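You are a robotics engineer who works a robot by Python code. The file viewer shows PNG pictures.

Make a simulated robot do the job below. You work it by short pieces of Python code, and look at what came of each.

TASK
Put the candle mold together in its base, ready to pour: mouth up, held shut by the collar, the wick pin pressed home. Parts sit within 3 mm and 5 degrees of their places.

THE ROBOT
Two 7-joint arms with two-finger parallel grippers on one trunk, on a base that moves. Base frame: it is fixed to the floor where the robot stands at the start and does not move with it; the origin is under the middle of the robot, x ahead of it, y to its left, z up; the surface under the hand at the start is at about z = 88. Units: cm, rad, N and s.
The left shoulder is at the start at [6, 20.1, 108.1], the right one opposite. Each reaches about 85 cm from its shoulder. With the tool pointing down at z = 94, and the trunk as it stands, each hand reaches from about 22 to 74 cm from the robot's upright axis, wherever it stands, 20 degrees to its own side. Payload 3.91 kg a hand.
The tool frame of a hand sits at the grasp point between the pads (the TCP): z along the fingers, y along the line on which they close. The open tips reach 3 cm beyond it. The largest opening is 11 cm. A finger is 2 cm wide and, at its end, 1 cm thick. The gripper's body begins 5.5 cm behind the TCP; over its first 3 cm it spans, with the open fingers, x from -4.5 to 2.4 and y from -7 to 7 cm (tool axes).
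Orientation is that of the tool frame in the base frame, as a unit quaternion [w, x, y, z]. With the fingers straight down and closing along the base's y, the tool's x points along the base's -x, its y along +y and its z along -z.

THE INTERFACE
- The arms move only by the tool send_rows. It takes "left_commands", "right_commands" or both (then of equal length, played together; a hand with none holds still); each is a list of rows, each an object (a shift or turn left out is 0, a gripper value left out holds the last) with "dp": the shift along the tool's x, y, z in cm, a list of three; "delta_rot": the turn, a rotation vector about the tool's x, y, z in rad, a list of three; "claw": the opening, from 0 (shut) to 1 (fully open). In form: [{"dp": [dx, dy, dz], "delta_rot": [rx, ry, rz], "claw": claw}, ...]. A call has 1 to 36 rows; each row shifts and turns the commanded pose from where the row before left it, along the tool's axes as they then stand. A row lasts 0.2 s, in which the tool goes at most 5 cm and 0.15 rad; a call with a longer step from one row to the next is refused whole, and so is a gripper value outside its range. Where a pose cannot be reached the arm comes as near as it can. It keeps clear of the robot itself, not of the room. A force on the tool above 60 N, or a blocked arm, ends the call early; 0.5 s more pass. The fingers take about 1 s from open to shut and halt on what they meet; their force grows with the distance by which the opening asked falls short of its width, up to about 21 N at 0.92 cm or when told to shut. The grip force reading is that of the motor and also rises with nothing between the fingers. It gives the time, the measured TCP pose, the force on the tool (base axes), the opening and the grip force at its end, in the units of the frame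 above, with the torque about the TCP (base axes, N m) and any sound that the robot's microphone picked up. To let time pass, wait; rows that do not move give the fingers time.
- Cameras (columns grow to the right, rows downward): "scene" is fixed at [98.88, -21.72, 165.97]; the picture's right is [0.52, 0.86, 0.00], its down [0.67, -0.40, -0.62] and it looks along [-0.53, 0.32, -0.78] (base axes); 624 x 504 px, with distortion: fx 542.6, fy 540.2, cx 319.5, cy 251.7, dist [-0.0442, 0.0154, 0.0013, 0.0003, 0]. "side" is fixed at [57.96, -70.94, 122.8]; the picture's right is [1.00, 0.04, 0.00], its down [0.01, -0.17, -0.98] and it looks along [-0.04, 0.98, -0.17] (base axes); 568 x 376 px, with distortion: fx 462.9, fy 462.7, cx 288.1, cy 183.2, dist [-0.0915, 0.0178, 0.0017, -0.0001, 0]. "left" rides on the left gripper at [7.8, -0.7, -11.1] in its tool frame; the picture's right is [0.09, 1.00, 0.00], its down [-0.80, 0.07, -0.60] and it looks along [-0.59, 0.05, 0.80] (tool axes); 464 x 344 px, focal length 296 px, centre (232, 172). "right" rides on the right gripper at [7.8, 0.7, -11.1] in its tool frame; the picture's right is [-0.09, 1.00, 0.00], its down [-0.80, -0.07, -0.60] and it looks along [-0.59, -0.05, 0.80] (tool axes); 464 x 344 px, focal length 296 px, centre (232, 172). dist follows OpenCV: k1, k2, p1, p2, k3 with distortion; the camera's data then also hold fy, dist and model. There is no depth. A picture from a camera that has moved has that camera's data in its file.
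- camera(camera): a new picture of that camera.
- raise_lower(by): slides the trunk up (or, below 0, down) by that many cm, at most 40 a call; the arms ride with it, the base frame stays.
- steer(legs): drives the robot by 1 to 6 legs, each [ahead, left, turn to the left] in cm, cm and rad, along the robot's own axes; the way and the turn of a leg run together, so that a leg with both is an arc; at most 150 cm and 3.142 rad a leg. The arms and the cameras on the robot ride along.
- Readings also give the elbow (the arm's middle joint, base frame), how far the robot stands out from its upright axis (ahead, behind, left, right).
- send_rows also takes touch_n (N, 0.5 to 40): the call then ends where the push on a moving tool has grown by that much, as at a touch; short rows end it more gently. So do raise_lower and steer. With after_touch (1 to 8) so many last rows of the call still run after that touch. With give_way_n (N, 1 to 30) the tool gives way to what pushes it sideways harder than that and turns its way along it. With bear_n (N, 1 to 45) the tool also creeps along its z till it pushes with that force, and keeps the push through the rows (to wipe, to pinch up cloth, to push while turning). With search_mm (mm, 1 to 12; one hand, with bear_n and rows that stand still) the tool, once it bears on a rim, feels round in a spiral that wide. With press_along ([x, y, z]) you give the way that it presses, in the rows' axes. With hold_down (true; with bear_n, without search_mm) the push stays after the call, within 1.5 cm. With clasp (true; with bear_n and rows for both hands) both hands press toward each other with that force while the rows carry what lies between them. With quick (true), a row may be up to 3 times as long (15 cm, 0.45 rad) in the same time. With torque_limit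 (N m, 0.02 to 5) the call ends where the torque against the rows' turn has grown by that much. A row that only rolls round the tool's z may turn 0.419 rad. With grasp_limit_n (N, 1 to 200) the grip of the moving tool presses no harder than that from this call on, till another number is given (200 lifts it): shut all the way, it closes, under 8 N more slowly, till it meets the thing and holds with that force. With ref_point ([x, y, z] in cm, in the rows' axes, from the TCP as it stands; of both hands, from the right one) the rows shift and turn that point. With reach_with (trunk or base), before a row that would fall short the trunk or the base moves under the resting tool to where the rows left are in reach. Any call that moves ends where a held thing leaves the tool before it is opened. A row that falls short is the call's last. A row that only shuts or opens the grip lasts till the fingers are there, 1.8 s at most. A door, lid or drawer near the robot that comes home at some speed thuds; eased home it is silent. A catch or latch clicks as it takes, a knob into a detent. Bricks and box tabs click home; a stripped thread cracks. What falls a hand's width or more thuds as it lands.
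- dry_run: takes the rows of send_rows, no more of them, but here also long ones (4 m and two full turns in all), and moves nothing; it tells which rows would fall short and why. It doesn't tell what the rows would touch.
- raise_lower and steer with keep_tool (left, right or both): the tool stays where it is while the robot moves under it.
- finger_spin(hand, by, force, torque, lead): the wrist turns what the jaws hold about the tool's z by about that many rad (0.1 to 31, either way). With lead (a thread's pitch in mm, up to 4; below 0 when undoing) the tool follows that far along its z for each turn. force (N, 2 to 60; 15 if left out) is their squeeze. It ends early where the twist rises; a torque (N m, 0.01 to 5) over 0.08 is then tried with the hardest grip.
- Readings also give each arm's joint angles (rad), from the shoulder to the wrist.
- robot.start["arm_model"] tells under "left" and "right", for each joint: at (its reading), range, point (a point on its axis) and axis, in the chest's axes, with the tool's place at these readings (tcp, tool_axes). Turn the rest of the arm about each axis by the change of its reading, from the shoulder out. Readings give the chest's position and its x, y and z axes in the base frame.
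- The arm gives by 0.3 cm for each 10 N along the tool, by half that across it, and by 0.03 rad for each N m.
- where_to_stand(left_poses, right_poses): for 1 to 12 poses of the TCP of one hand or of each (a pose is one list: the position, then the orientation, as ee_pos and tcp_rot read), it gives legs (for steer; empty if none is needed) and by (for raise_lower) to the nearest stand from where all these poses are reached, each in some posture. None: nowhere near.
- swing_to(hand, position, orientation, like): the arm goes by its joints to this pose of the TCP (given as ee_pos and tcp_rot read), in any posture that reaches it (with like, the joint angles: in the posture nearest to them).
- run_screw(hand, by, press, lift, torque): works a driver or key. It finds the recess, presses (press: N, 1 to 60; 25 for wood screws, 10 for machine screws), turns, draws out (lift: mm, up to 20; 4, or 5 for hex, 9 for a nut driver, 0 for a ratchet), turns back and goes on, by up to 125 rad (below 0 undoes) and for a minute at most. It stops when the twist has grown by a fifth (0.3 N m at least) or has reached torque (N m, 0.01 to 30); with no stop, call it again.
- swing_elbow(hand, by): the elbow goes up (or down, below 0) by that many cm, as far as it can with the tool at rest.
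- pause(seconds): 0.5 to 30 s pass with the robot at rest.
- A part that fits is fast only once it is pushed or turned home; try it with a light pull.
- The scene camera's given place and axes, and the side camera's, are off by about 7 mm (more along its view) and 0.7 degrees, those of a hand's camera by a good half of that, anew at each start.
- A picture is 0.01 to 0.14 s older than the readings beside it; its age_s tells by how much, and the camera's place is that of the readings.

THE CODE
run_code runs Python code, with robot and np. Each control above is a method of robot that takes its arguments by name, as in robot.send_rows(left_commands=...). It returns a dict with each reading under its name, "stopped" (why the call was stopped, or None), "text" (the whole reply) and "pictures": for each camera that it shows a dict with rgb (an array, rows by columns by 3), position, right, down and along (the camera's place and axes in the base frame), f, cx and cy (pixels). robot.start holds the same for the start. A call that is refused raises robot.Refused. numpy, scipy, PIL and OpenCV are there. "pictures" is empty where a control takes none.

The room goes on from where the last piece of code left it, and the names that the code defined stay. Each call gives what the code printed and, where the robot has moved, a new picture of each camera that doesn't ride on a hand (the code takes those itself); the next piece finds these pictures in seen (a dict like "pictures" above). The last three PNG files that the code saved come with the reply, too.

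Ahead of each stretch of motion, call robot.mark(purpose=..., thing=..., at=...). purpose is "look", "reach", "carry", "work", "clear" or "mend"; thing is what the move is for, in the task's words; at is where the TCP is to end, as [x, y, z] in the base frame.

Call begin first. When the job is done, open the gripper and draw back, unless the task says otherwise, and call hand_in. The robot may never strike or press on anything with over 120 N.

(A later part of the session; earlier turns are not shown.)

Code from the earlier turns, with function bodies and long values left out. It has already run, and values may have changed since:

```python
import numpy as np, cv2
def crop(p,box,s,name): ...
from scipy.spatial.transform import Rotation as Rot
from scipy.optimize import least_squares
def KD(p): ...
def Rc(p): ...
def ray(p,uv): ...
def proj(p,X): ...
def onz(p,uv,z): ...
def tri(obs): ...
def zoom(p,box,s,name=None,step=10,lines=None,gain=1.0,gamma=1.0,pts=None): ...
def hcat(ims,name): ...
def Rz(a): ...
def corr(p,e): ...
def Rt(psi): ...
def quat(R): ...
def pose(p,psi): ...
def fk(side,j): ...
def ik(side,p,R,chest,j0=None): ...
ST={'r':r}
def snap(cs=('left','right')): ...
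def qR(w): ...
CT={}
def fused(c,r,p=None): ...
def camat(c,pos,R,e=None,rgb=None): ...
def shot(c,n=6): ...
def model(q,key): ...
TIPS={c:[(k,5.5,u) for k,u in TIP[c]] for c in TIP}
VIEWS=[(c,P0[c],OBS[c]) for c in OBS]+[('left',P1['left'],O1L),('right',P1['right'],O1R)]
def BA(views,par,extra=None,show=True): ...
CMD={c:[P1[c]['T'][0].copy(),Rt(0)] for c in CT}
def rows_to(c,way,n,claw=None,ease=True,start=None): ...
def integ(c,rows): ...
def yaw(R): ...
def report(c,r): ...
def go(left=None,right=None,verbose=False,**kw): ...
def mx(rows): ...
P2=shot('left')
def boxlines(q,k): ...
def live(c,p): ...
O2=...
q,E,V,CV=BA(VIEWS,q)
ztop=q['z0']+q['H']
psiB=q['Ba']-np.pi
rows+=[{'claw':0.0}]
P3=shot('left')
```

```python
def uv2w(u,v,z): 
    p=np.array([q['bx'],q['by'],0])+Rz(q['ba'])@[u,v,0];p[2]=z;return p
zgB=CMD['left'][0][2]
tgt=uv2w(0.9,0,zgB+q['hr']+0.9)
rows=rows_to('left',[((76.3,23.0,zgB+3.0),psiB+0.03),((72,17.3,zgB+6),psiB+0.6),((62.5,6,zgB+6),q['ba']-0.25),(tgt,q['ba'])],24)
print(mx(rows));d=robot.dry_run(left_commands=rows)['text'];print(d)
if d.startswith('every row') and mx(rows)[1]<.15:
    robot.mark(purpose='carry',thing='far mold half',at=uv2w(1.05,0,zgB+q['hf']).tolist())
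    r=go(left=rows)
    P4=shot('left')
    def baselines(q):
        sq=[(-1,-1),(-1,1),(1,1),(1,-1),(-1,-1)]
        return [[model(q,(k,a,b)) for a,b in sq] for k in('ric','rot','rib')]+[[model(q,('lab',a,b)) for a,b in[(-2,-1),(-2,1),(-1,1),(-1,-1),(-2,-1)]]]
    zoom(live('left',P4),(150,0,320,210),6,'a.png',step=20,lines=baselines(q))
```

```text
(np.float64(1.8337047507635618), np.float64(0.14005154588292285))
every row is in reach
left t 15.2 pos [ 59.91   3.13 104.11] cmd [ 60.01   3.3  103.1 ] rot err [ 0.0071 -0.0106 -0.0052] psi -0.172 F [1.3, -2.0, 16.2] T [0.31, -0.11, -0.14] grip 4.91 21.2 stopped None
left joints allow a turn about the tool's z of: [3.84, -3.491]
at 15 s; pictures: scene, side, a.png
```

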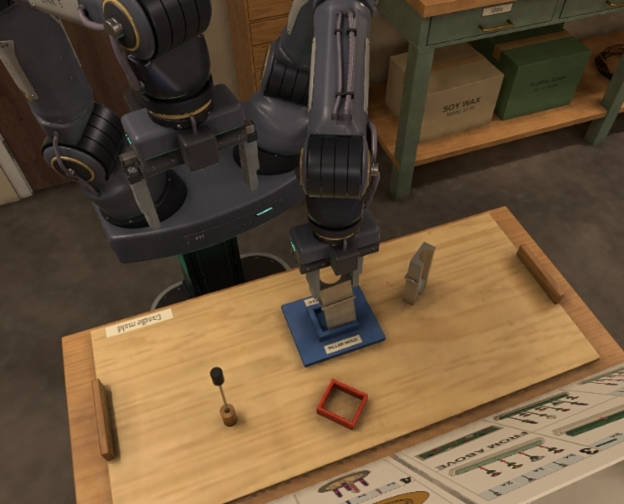

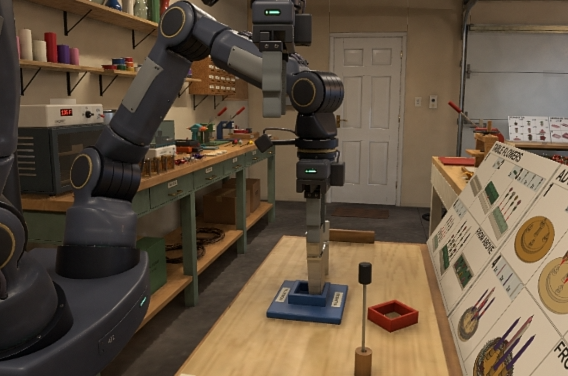

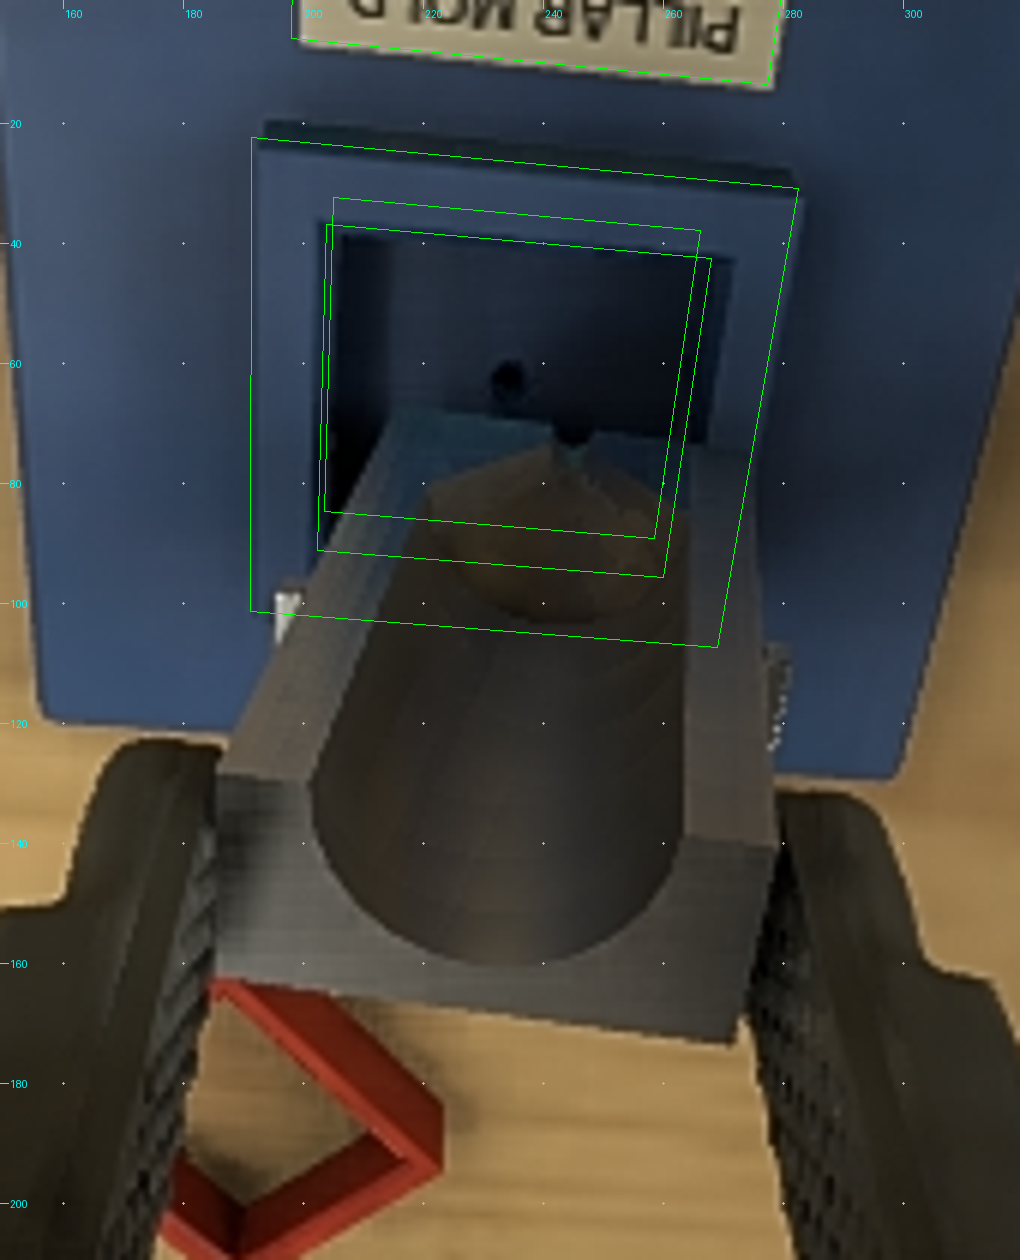

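```python
print(ST['r']['text'])
Q={c:shot(c) for c in('scene','side','right')}
hcat([zoom(Q['scene'],(280,255,390,370),8),zoom(Q['side'],(270,185,360,325),8)],'a.png')
zoom(P4,(170,0,300,185),7,'b.png',gain=2,gamma=.8)
zoom(Q['right'],(270,0,464,160),7,'c.png',gain=1.4,gamma=.9)
```

```text
time: 15.2
left_ee_pos: [59.91, 3.13, 104.11]
left_tcp_rot: [0.005, 0.086, 0.996, 0.004]
left_wrist_force: [1.3, -2.0, 16.2]
left_wrist_torque: [0.31, -0.11, -0.14]
left_grip_width: 4.91
left_finger_force: 21.2
left_joint angles: [-0.534, 0.684, -0.093, 1.45, -0.288, 1.175, 0.419]
left_elbow: [35.43, 18.82, 136.39]
right_ee_pos: [54.17, -11.51, 124.25]
right_tcp_rot: [0.0, 0.0, 1.0, -0.001]
right_wrist_force: [-0.2, 0.2, 0.1]
right_wrist_torque: [0.0, 0.01, 0.0]
right_grip_width: 10.99
right_finger_force: 0.1
right_joint angles: [-0.864, 0.37, -0.515, 1.246, -0.148, 1.696, 0.358]
right_elbow: [24.97, -22.04, 140.52]
left joints allow a turn about the tool's z of: [3.84, -3.491]
trunk travel left (down, up): [-52.5, 6.5]
robot x, y, heading: [11.15, -0.39, -0.002]
stands out: [53.9, 28.7, 29.6, 29.9]
chest position: [11.27, -0.03, 108.13]
chest axes: [[1.0, -0.0002, -0.0011], [0.0002, 1.0, 0.0004], [0.0011, -0.0004, 1.0]]
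at 15 s; pictures: a.png, b.png, c.png
```

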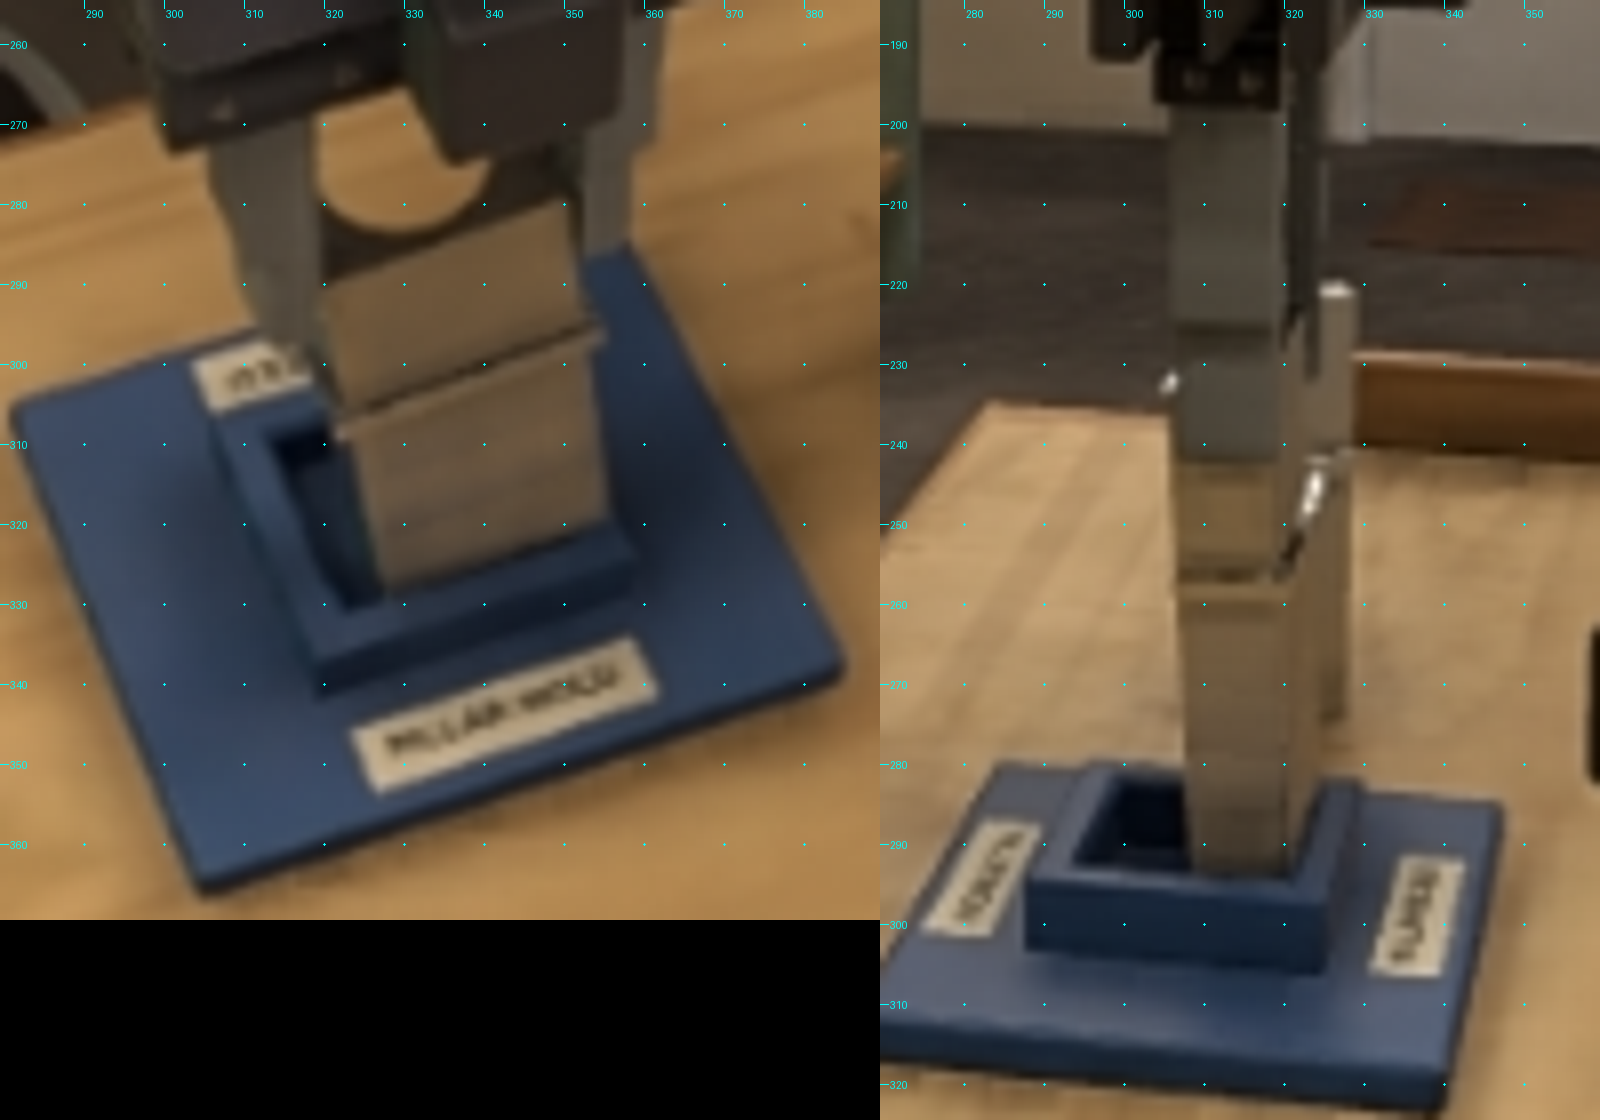

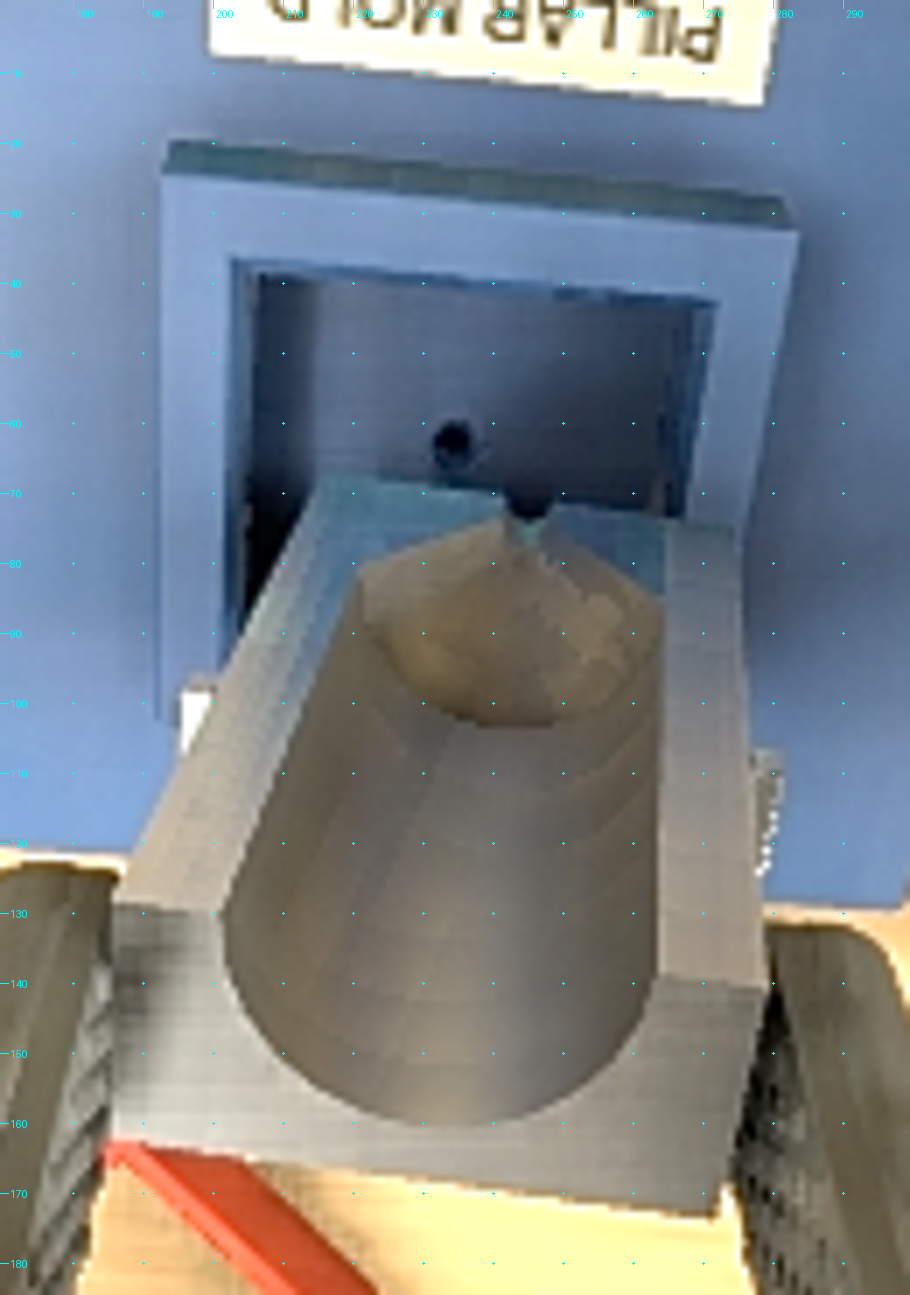

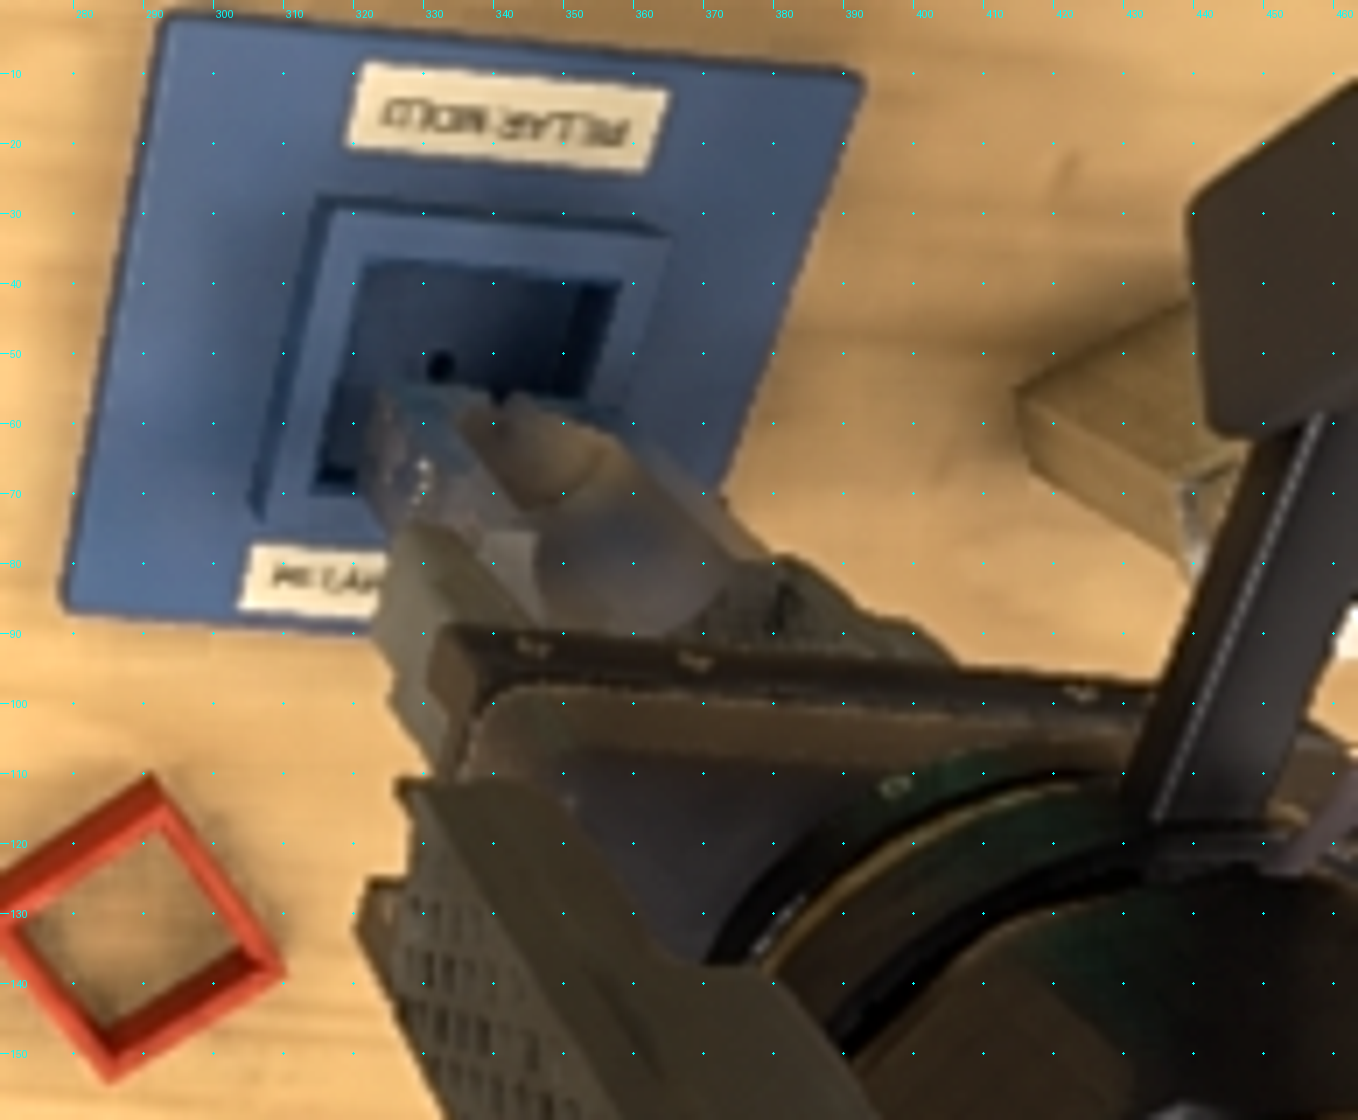

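```python
W,T,H=4.8,2.094,11.0
def fit_held(c,obs,x0=(0,0,-.3,0,0,0)):
    # half frame = tool-like axes, origin top centre; z down along the half; key (sx,sy,h) h=0 top,1 bottom
    cam=corr(CT[c],E[c])
    def pts(x,keys): return np.array([[k[0]*T/2,k[1]*W/2,k[2]*H] for k in keys])@Rot.from_rotvec(x[3:]).as_matrix().T+x[:3]
    s=least_squares(lambda x:(proj(cam,pts(x,[k for k,_ in obs]))-np.array([u for _,u in obs])).ravel(),x0)
    print('top centre',np.round(s.x[:3],2),'rot',np.round(s.x[3:],4),'bottom centre',np.round(pts(s.x,[(0,0,1)])[0],2),'res',np.round(s.fun,1))
    return s.x,pts
x4,ptsf=fit_held('left',[((1,-1,1),(215.2,67.5)),((1,1,1),(275.3,74.7)),((1,-1,0),(185.8,128.2)),((1,1,0),(279,140.8)),((-1,-1,0),(185.3,162.5)),((-1,1,0),(272,173.6))])
def w2uv(X): 
    X=np.atleast_2d(X);return (X-[q['bx'],q['by'],q['z0']])@Rz(q['ba'])
print(P4['T'][0])
print(np.round(w2uv(P4['T'][0]+ptsf(x4,[(1,-1,1),(1,1,1),(-1,1,1),(-1,-1,1),(0,0,0)])@P4['T'][1].T),2))
r=robot.pause(seconds=1.0);ST['r']=r;print(r['text'])
P5=shot('left');print(P5['T'][0])
zoom(P5,(170,0,300,185),7,'b.png',gain=2,gamma=.8)
```

```text
top centre [ 0.14 -0.07  1.68] rot [-0.1015 -0.0277  0.0025] bottom centre [-0.16  1.05 12.62] res [ 0.7 -0.1 -0.7  0.  -0.3  0.1  0.1 -0.3  0.1 -0.1  0.   0.3]
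[ 59.98613784   3.08518886 104.07305381]
[[ 0.15 -1.43  2.32]
 [ 0.17  3.34  2.85]
 [ 2.26  3.32  2.93]
 [ 2.24 -1.45  2.4 ]
 [ 0.78 -0.27 13.55]]
time: 16.2
left_ee_pos: [59.91, 3.15, 104.12]
left_tcp_rot: [0.006, 0.084, 0.996, 0.003]
left_wrist_force: [0.8, -1.6, 16.5]
left_mean force: [1.16, -2.14, 16.42]
left_wrist_torque: [0.32, -0.08, -0.02]
left_grip_width: 4.9
left_finger_force: 21.3
left_joint angles: [-0.534, 0.684, -0.093, 1.45, -0.288, 1.175, 0.421]
left_elbow: [35.32, 19.05, 136.33]
right_ee_pos: [54.17, -11.5, 124.27]
right_tcp_rot: [0.0, 0.0, 1.0, -0.001]
right_wrist_force: [0.7, -0.2, 0.3]
right_mean force: [-0.39, 0.08, -0.09]
right_wrist_torque: [0.02, 0.03, 0.0]
right_grip_width: 10.99
right_finger_force: 0.0
right_joint angles: [-0.864, 0.37, -0.515, 1.246, -0.148, 1.698, 0.358]
right_elbow: [24.97, -22.04, 140.52]
trunk travel left (down, up): [-52.5, 6.5]
robot x, y, heading: [11.15, -0.38, -0.002]
stands out: [53.9, 28.7, 29.6, 29.9]
chest position: [11.27, -0.03, 108.12]
chest axes: [[1.0, 0.0, -0.0011], [0.0, 1.0, 0.0005], [0.0011, -0.0005, 1.0]]
[ 59.99158172   3.09696568 104.08663822]
at 16 s; pictures: scene, side, b.png
```

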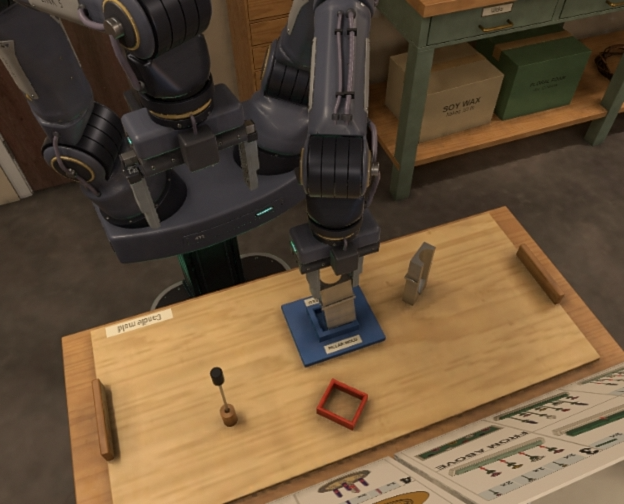

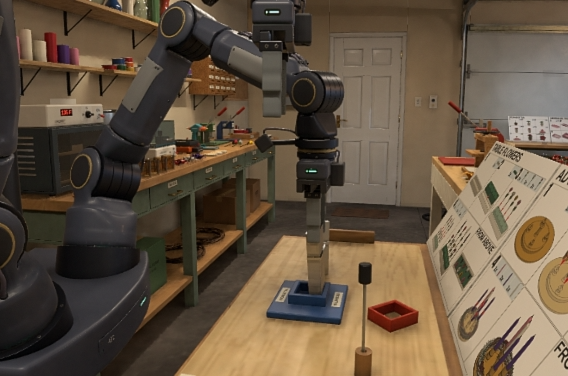

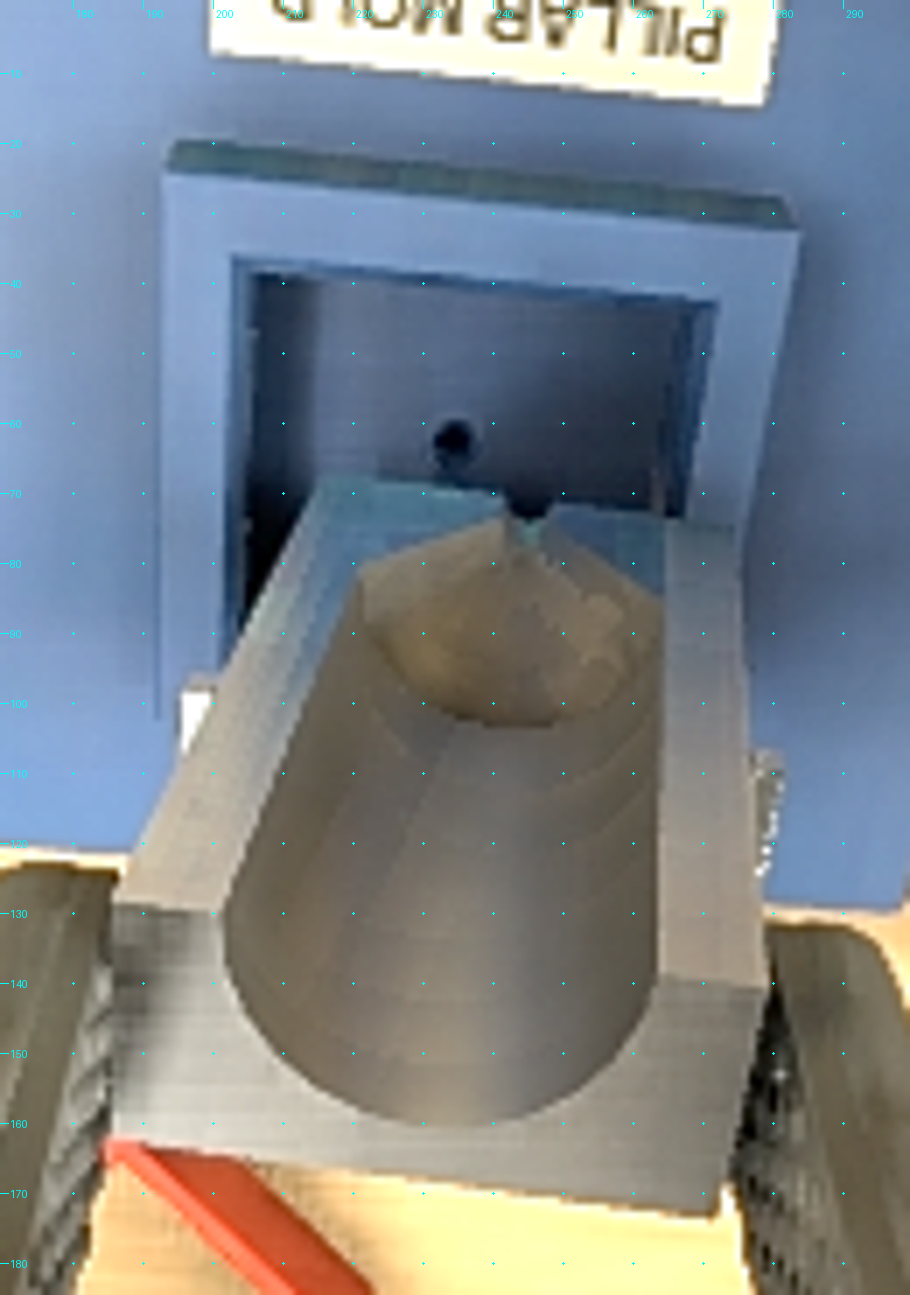

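```python
robot.mark(purpose='mend',thing='far mold half',at=[60.0,3.2,104.3])
p,R=CMD['left']
rows=rows_to('left',[(p+[0,0,0.7],R)],3,ease=False)+[{},{}]
r=go(left=rows)
if r['left_wrist_force'][2]>1.5:
    p,R=CMD['left']
    r=go(left=rows_to('left',[(p+[0,0,0.55],R)],3,ease=False)+[{},{},{}])
print(r.get('left_mean force'))
P6=shot('left');print(P6['T'][0])
zoom(P6,(170,0,300,185),7,'b.png',gain=2,gamma=.8)
```

```text
left t 17.3 pos [ 59.96   3.07 104.03] cmd [ 60.01   3.3  103.8 ] rot err [-0.0003 -0.004   0.005 ] psi -0.162 F [1.4, -1.6, 1.8] T [0.01, -0.13, -0.01] grip 4.9 20.8 stopped None
left joints allow a turn about the tool's z of: [3.84, -3.491]
left t 18.6 pos [ 59.87   3.22 104.43] cmd [ 60.01   3.3  104.35] rot err [0.0003 0.004  0.001 ] psi -0.166 F [-1.5, -0.9, -2.1] T [0.0, 0.05, 0.0] grip 4.9 21.1 stopped None
left joints allow a turn about the tool's z of: [3.84, -3.491]
[0.01, -0.07, -1.96]
[ 59.8683446    3.31774581 104.37375767]
at 19 s; pictures: scene, side, b.png
```

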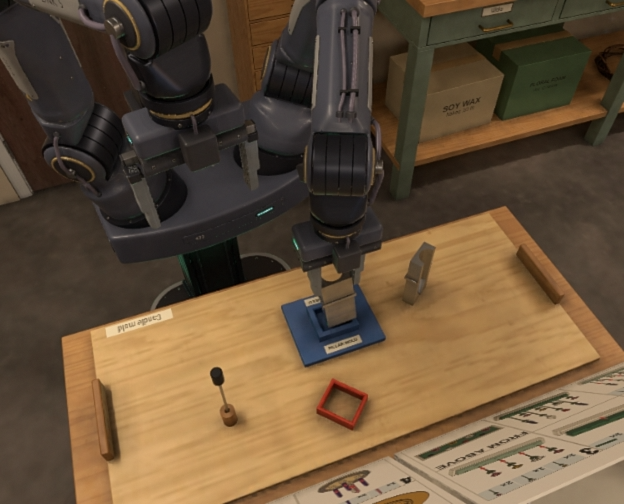

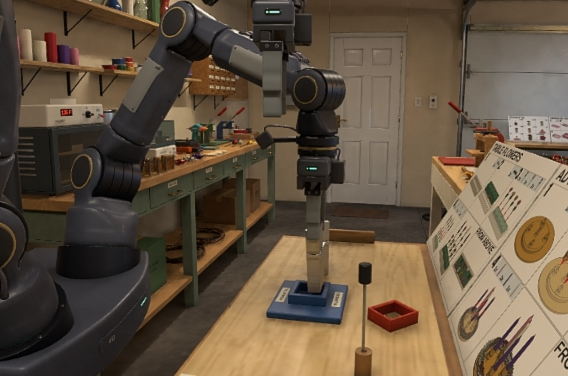

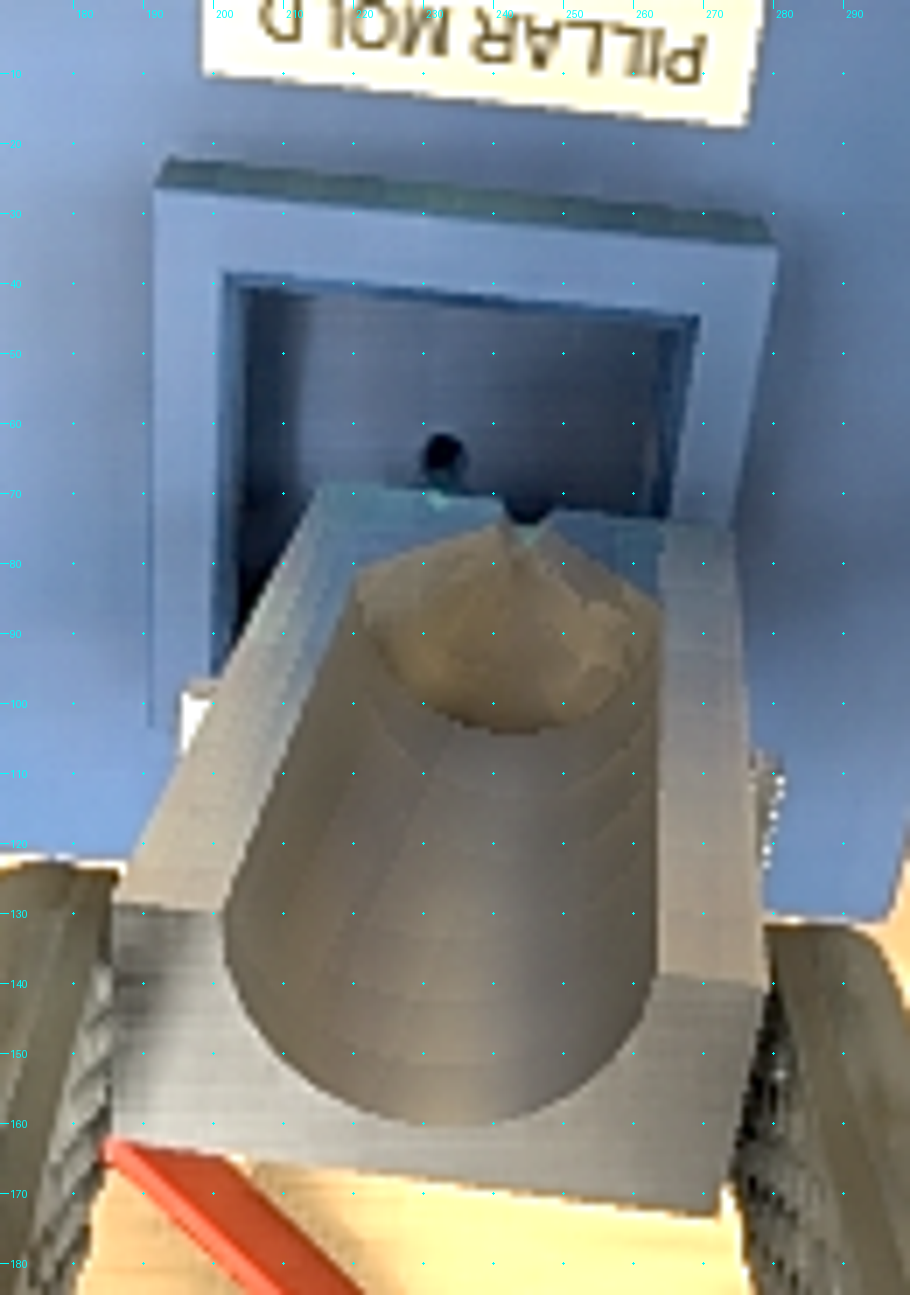

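```python
O6=[(('lab',-1,-1),(198.3,9.9)),(('lab',-1,1),(276.3,17.9)),(('rob',-1,-1),(193.3,21.8)),(('rob',-1,1),(277.8,30.3)),(('rot',-1,-1),(191.6,26)),(('rot',-1,1),(280.5,34.8)),(('rie',-1,-1),(201.6,38.4)),(('rie',-1,1),(269.3,44.7)),(('hole',),(232.7,64.5))]
VIEWS.append(('left',P6,O6))
q,E,V,CV=BA(VIEWS,q)
T=q['T']
x6,ptsf=fit_held('left',[((1,-1,1),(214.8,68.4)),((1,1,1),(274.8,74.8)),((1,-1,0),(185.8,128.2)),((1,1,0),(279,140.8)),((-1,-1,0),(185.3,162.5)),((-1,1,0),(272,173.6))])
Tp=P6['T'][0]+V[-1][:3];TR=P6['T'][1]
print(np.round(w2uv(Tp+ptsf(x6,[(1,-1,1),(1,1,1),(-1,1,1),(-1,-1,1),(0,0,0)])@TR.T),2))
def tool_for(x,u,v,h):
    Rh=Rt(q['ba']);Rtool=Rh@Rot.from_rotvec(x[3:]).as_matrix().T
    b=ptsf(x,[(0,0,1)])[0]
    return uv2w(u,v,q['z0']+h)-Rtool@b,Rtool
pt,Rtl=tool_for(x6,0.93,0,q['hr']+0.2);print(pt,CMD['left'][0],Tp)
rows=rows_to('left',[(pt,Rtl)],5)+[{},{}]
print(mx(rows[:-2]))
r=go(left=rows);print(r.get('left_mean force'))
P7=shot('left');print(P7['T'][0])
zoom(P7,(150,0,300,185),7,'b.png',gain=2,gamma=.8)
```

```text
z0=88.839(0.224) bx=59.128(0.056) by=3.460(0.049) ba=-0.167(0.002) bi_u=2.149(0.022) bi_v=2.461(0.024) bo_u=3.093(0.017) bo_v=3.382(0.017) hp=1.194(0.043) hr=2.722(0.051) hf=1.122(0.080) l1=3.966(0.019) l2=5.435(0.021) lv=3.038(0.014) ax=60.925(0.056) ay=18.837(0.054) aa=0.452(0.007) Bx=76.526(0.065) By=23.283(0.067) Ba=0.907(0.005) W=4.789(0.024) T=2.094(0.023) H=10.997(0.048) cx=72.171(0.067) cy=-2.649(0.059) ca=0.584(0.005) co=2.936(0.020) co2=2.625(0.019) ci=2.401(0.036) ci2=2.151(0.047) ch=1.906(0.046) px=65.639(0.084) py=-17.963(0.084) ph=3.407(0.072) kx=65.414(0.087) ky=-17.678(0.084) kh=14.761(0.084) cham=0.136(0.049) cw=0.160(0.024) fw=0.947(0.015) ft=2.914(0.209) fo=0.023(0.035)
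{'scene': [-0.0557, -0.0581, -0.2201, -0.0056, 0.0129, 0.0122], 'side': [0.0951, 0.0839, -0.0459, -0.0022, -0.0028, 0.0035], 'left': [-0.0004, -0.5425, -0.8115, 0.0128, -0.0034, 0.0011], 'right': [0.3598, -0.1331, -0.1066, 0.0006, -0.003, -0.0026]}
rms 0.5607065009544101
    1 side ('rit', 1, -1) [-1.2  0.6]
2 left pose corr [ 0.023 -0.035  0.075  0.    -0.    -0.   ]
3 right pose corr [ 0.041  0.028  0.021  0.    -0.    -0.   ]
4 left pose corr [-0.031  0.031  0.001  0.     0.     0.   ]
5 right pose corr [-0.022 -0.004 -0.043 -0.     0.     0.   ]
6 left pose corr [-0.005  0.011 -0.064 -0.    -0.     0.   ]
7 left pose corr [-0.006 -0.028  0.01  -0.    -0.    -0.   ]
top centre [ 0.14 -0.07  1.69] rot [-0.099  -0.0319  0.0013] bottom centre [-0.21  1.02 12.63] res [ 0.7 -0.4 -0.7  0.3 -0.3  0.2  0.1 -0.4  0.1  0.   0.   0.2]
[[-0.12 -1.42  2.65]
 [-0.13  3.36  3.12]
 [ 1.96  3.36  3.18]
 [ 1.97 -1.42  2.71]
 [ 0.6  -0.11 13.86]]
[ 60.27835191   3.504076   104.42576885] [ 60.01309151   3.29721534 104.35293582] [ 59.86185357   3.28998496 104.38416988]
(np.float64(0.08804574528541372), np.float64(0.026616357705269298))
left t 20.1 pos [ 60.14   3.58 104.5 ] cmd [ 60.28   3.5  104.43] rot err [-0.0021  0.0001 -0.0028] psi -0.167 F [-0.9, 0.2, -2.0] T [0.03, -0.02, 0.02] grip 4.9 20.8 stopped None
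left joints allow a turn about the tool's z of: [3.84, -3.491]
[-0.44, -0.27, -2.16]
[ 60.15804918   3.58590217 104.49268827]
at 20 s; pictures: scene, side, b.png
```

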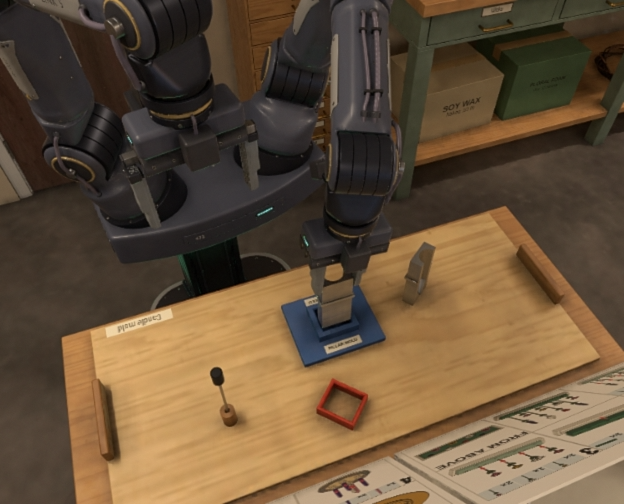

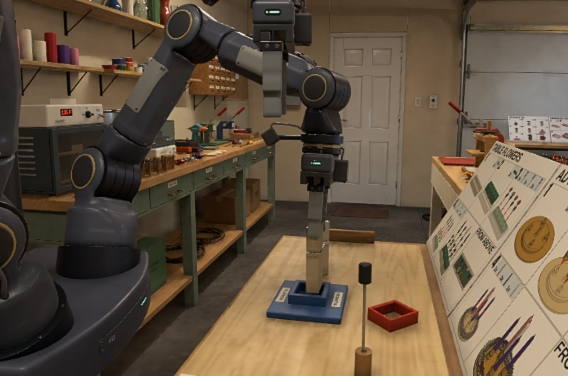

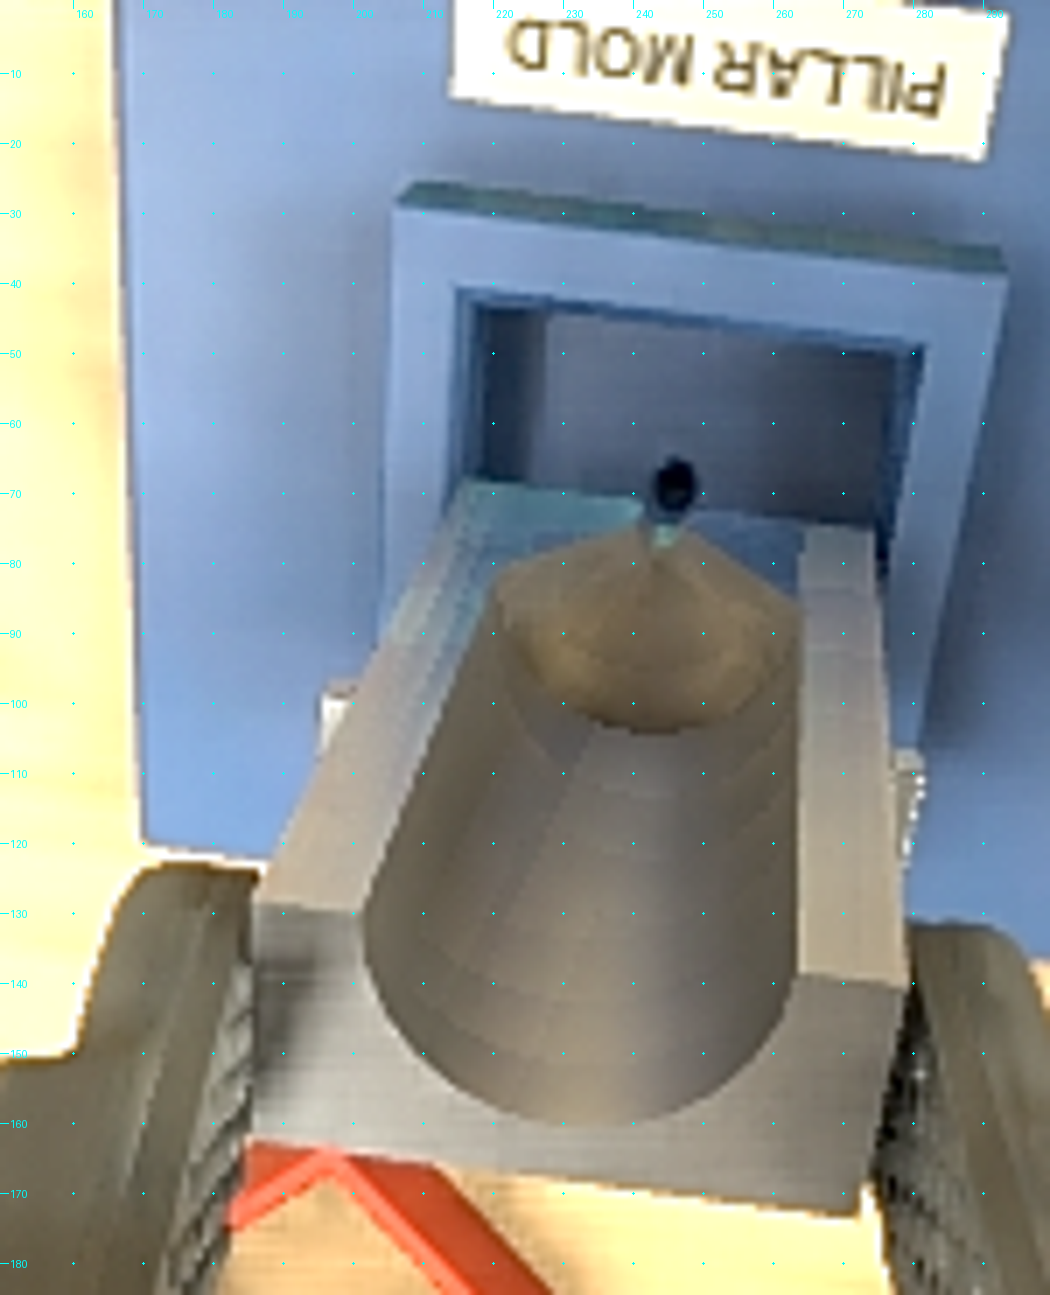

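```python
def relpose(c,p,obs):
    T0,R0=p['T']
    def f(v):
        cam=camat(c,T0+v[:3],Rot.from_rotvec(v[3:]).as_matrix()@R0,E[c])
        return np.r_[((proj(cam,[model(q,k) for k,_ in obs])-np.array([u for _,u in obs]))/.4).ravel(),v[:3]/.12,v[3:]/.001]
    s=least_squares(f,np.zeros(6));print('corr',np.round(s.x,3),'res',np.round(s.fun[:-6]*.4,1))
    return T0+s.x[:3],Rot.from_rotvec(s.x[3:]).as_matrix()@R0
O7=[(('lab',-1,-1),(213.7,13.4)),(('lab',-1,1),(290.3,22.4)),(('rob',-1,-1),(208.8,25.2)),(('rob',-1,1),(292,34.7)),(('rot',-1,-1),(205.8,28.8)),(('rot',-1,1),(293.5,38.5)),(('rie',-1,-1),(214.7,40.5)),(('rie',-1,1),(281.8,48.2)),(('hole',),(245.8,69))]
Tp,TR=relpose('left',P7,O7)
C=w2uv(Tp+ptsf(x6,[(1,-1,1),(1,1,1),(-1,1,1),(-1,-1,1),(0,0,1),(0,0,0)])@TR.T);print(np.round(C,2))
b=C[4]
d1=Rz(q['ba'])@np.array([0.95-b[0],-b[1],0])
p,R=CMD['left']
robot.mark(purpose='carry',thing='far mold half',at=(p+d1+[0,0,q['hf']-b[2]]).tolist())
rows=rows_to('left',[(p+d1+[0,0,-.15],R)],1,ease=False)
rows+=rows_to('left',[(p+d1+[0,0,-(b[2]-q['hf'])+0.35],R)],6,ease=False,start=(p+d1+[0,0,-.15],R))
r=go(left=rows,touch_n=4)
P8=shot('left');print(P8['T'][0])
zoom(P8,(150,0,300,185),7,'b.png',gain=2,gamma=.8)
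```

```text
corr [-0.038 -0.047 -0.038  0.     0.    -0.   ] res [-0.1  0.1 -0.2  0.   0.  -0.   0.2  0.2 -0.2 -0.4  0.1  0.2  0.2 -0.
 -0.1  0.2  0.1 -0.3]
[[-0.28 -2.42  2.96]
 [-0.27  2.38  2.94]
 [ 1.82  2.38  2.95]
 [ 1.81 -2.42  2.96]
 [ 0.77 -0.02  2.95]
 [ 0.77  0.   13.95]]
left t 22.0 pos [ 60.46   3.55 102.91] cmd [ 60.46   3.5  102.95] rot err [-0.0021  0.0001 -0.0028] psi -0.167 F [0.1, -0.1, -3.0] T [0.06, 0.01, 0.01] grip 4.9 20.9 stopped None
left joints allow a turn about the tool's z of: [3.84, -3.491]
[ 60.44340893   3.61388076 102.98068198]
at 22 s; pictures: scene, side, b.png
```

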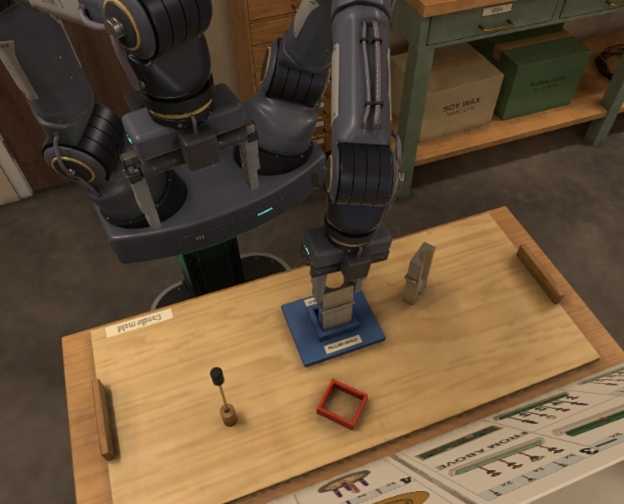

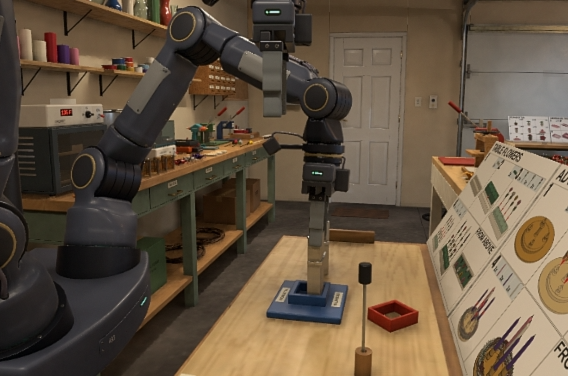

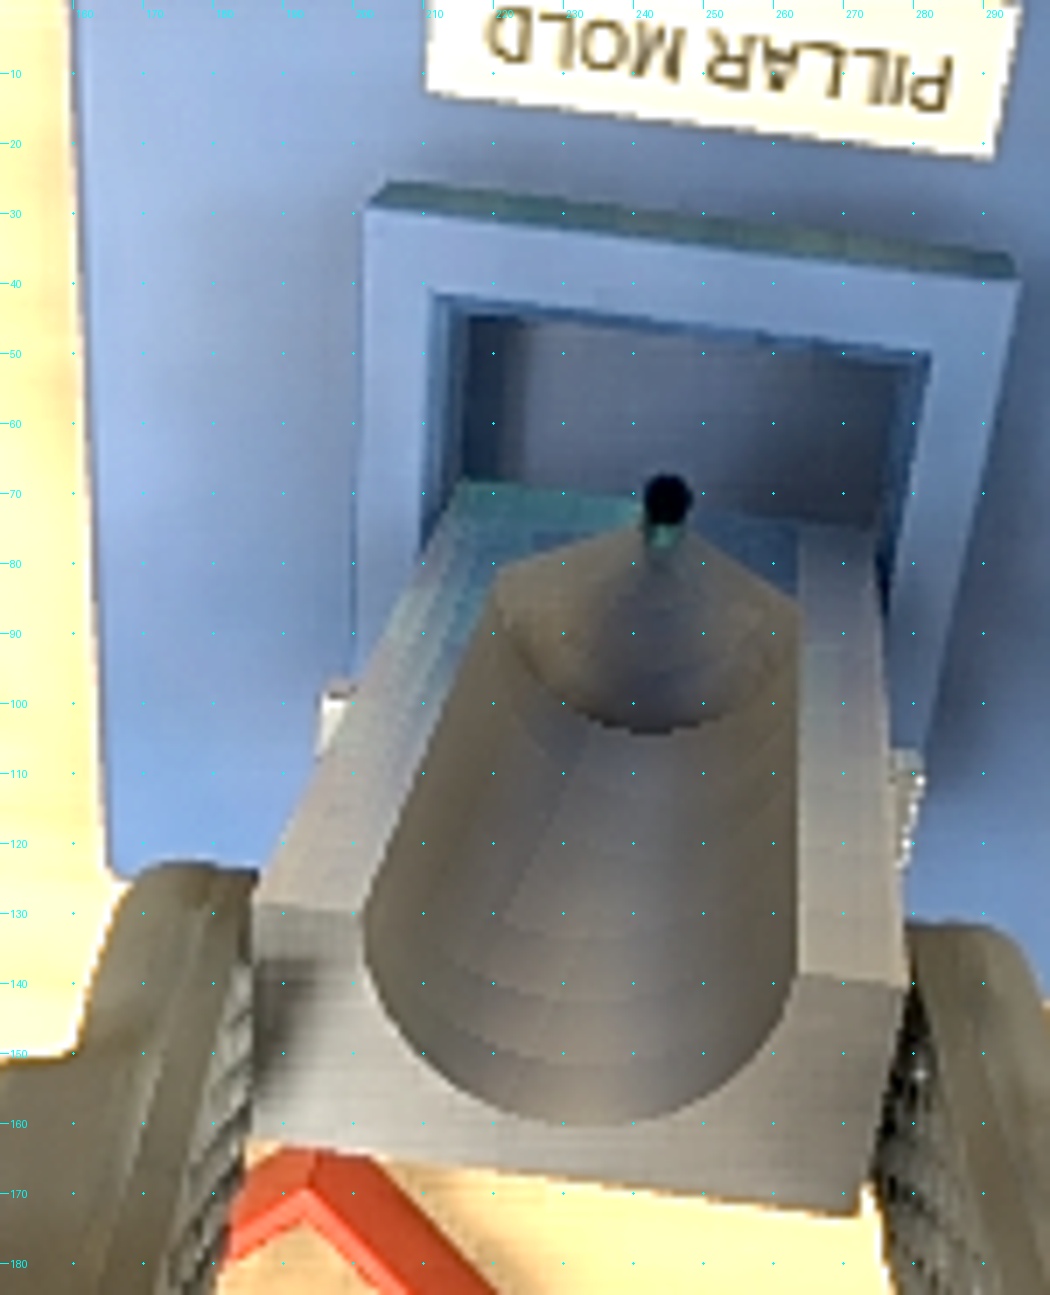

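```python
O8=[(('lab',-1,-1),(210.2,12.8)),(('lab',-1,1),(291.6,22.3)),(('rob',-1,-1),(204.8,25.2)),(('rob',-1,1),(293.5,35.7)),(('rot',-1,-1),(201.6,29.2)),(('rot',-1,1),(295.3,39.7)),(('rie',-1,-1),(211.2,41.3)),(('rie',-1,1),(282.8,50)),(('hole',),(244.8,70.8))]
Tp,TR=relpose('left',P8,O8)
C=w2uv(Tp+ptsf(x6,[(1,-1,1),(1,1,1),(-1,1,1),(-1,-1,1),(0,0,1),(0,0,0)])@TR.T);print(np.round(C,2))
b=C[4]
d1=Rz(q['ba'])@np.array([1.16-b[0],0,0]);print(d1)
p,R=CMD['left']
rows=rows_to('left',[(p+d1+[0,0,-.05],R)],2,ease=False)
rows+=rows_to('left',[(p+d1+[0,0,-.75],R)],6,ease=False,start=(p+d1+[0,0,-.05],R))
r=go(left=rows,touch_n=4)
P9=shot('left');print(P9['T'][0])
zoom(P9,(150,0,300,185),7,'b.png',gain=2,gamma=.8)
```

```text
corr [-0.109 -0.068 -0.075 -0.    -0.    -0.   ] res [-0.   0.  -0.1  0.   0.3 -0.   0.1 -0.1 -0.1 -0.6 -0.1  0.   0.3  0.2
 -0.3 -0.  -0.2  0.4]
[[-0.06 -2.37  1.41]
 [-0.05  2.43  1.4 ]
 [ 2.04  2.42  1.4 ]
 [ 2.03 -2.38  1.41]
 [ 0.99  0.02  1.4 ]
 [ 0.98  0.05 12.4 ]]
[ 0.16589179 -0.02795049  0.        ]
left t 24.1 pos [ 60.53   3.58 102.69] cmd [ 60.53   3.58 102.69] rot err [-0.0021  0.0001 -0.0028] psi -0.167 F [0.6, -0.5, -0.7] T [-0.03, 0.03, 0.02] grip 4.9 21.1 stopped stopped in row 8 (left hand): the force on the tool changed by as much as was asked; the commanded pose now lies on the row's line, as far along as the tool got
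left joints allow a turn about the tool's z of: [3.84, -3.491]
stopped in row 8 (left hand): the force on the tool changed by as much as was asked; the commanded pose now lies on the row's line, as far along as the tool got
[ 60.55391093   3.51686896 102.638097  ]
at 24 s; pictures: scene, side, b.png
```

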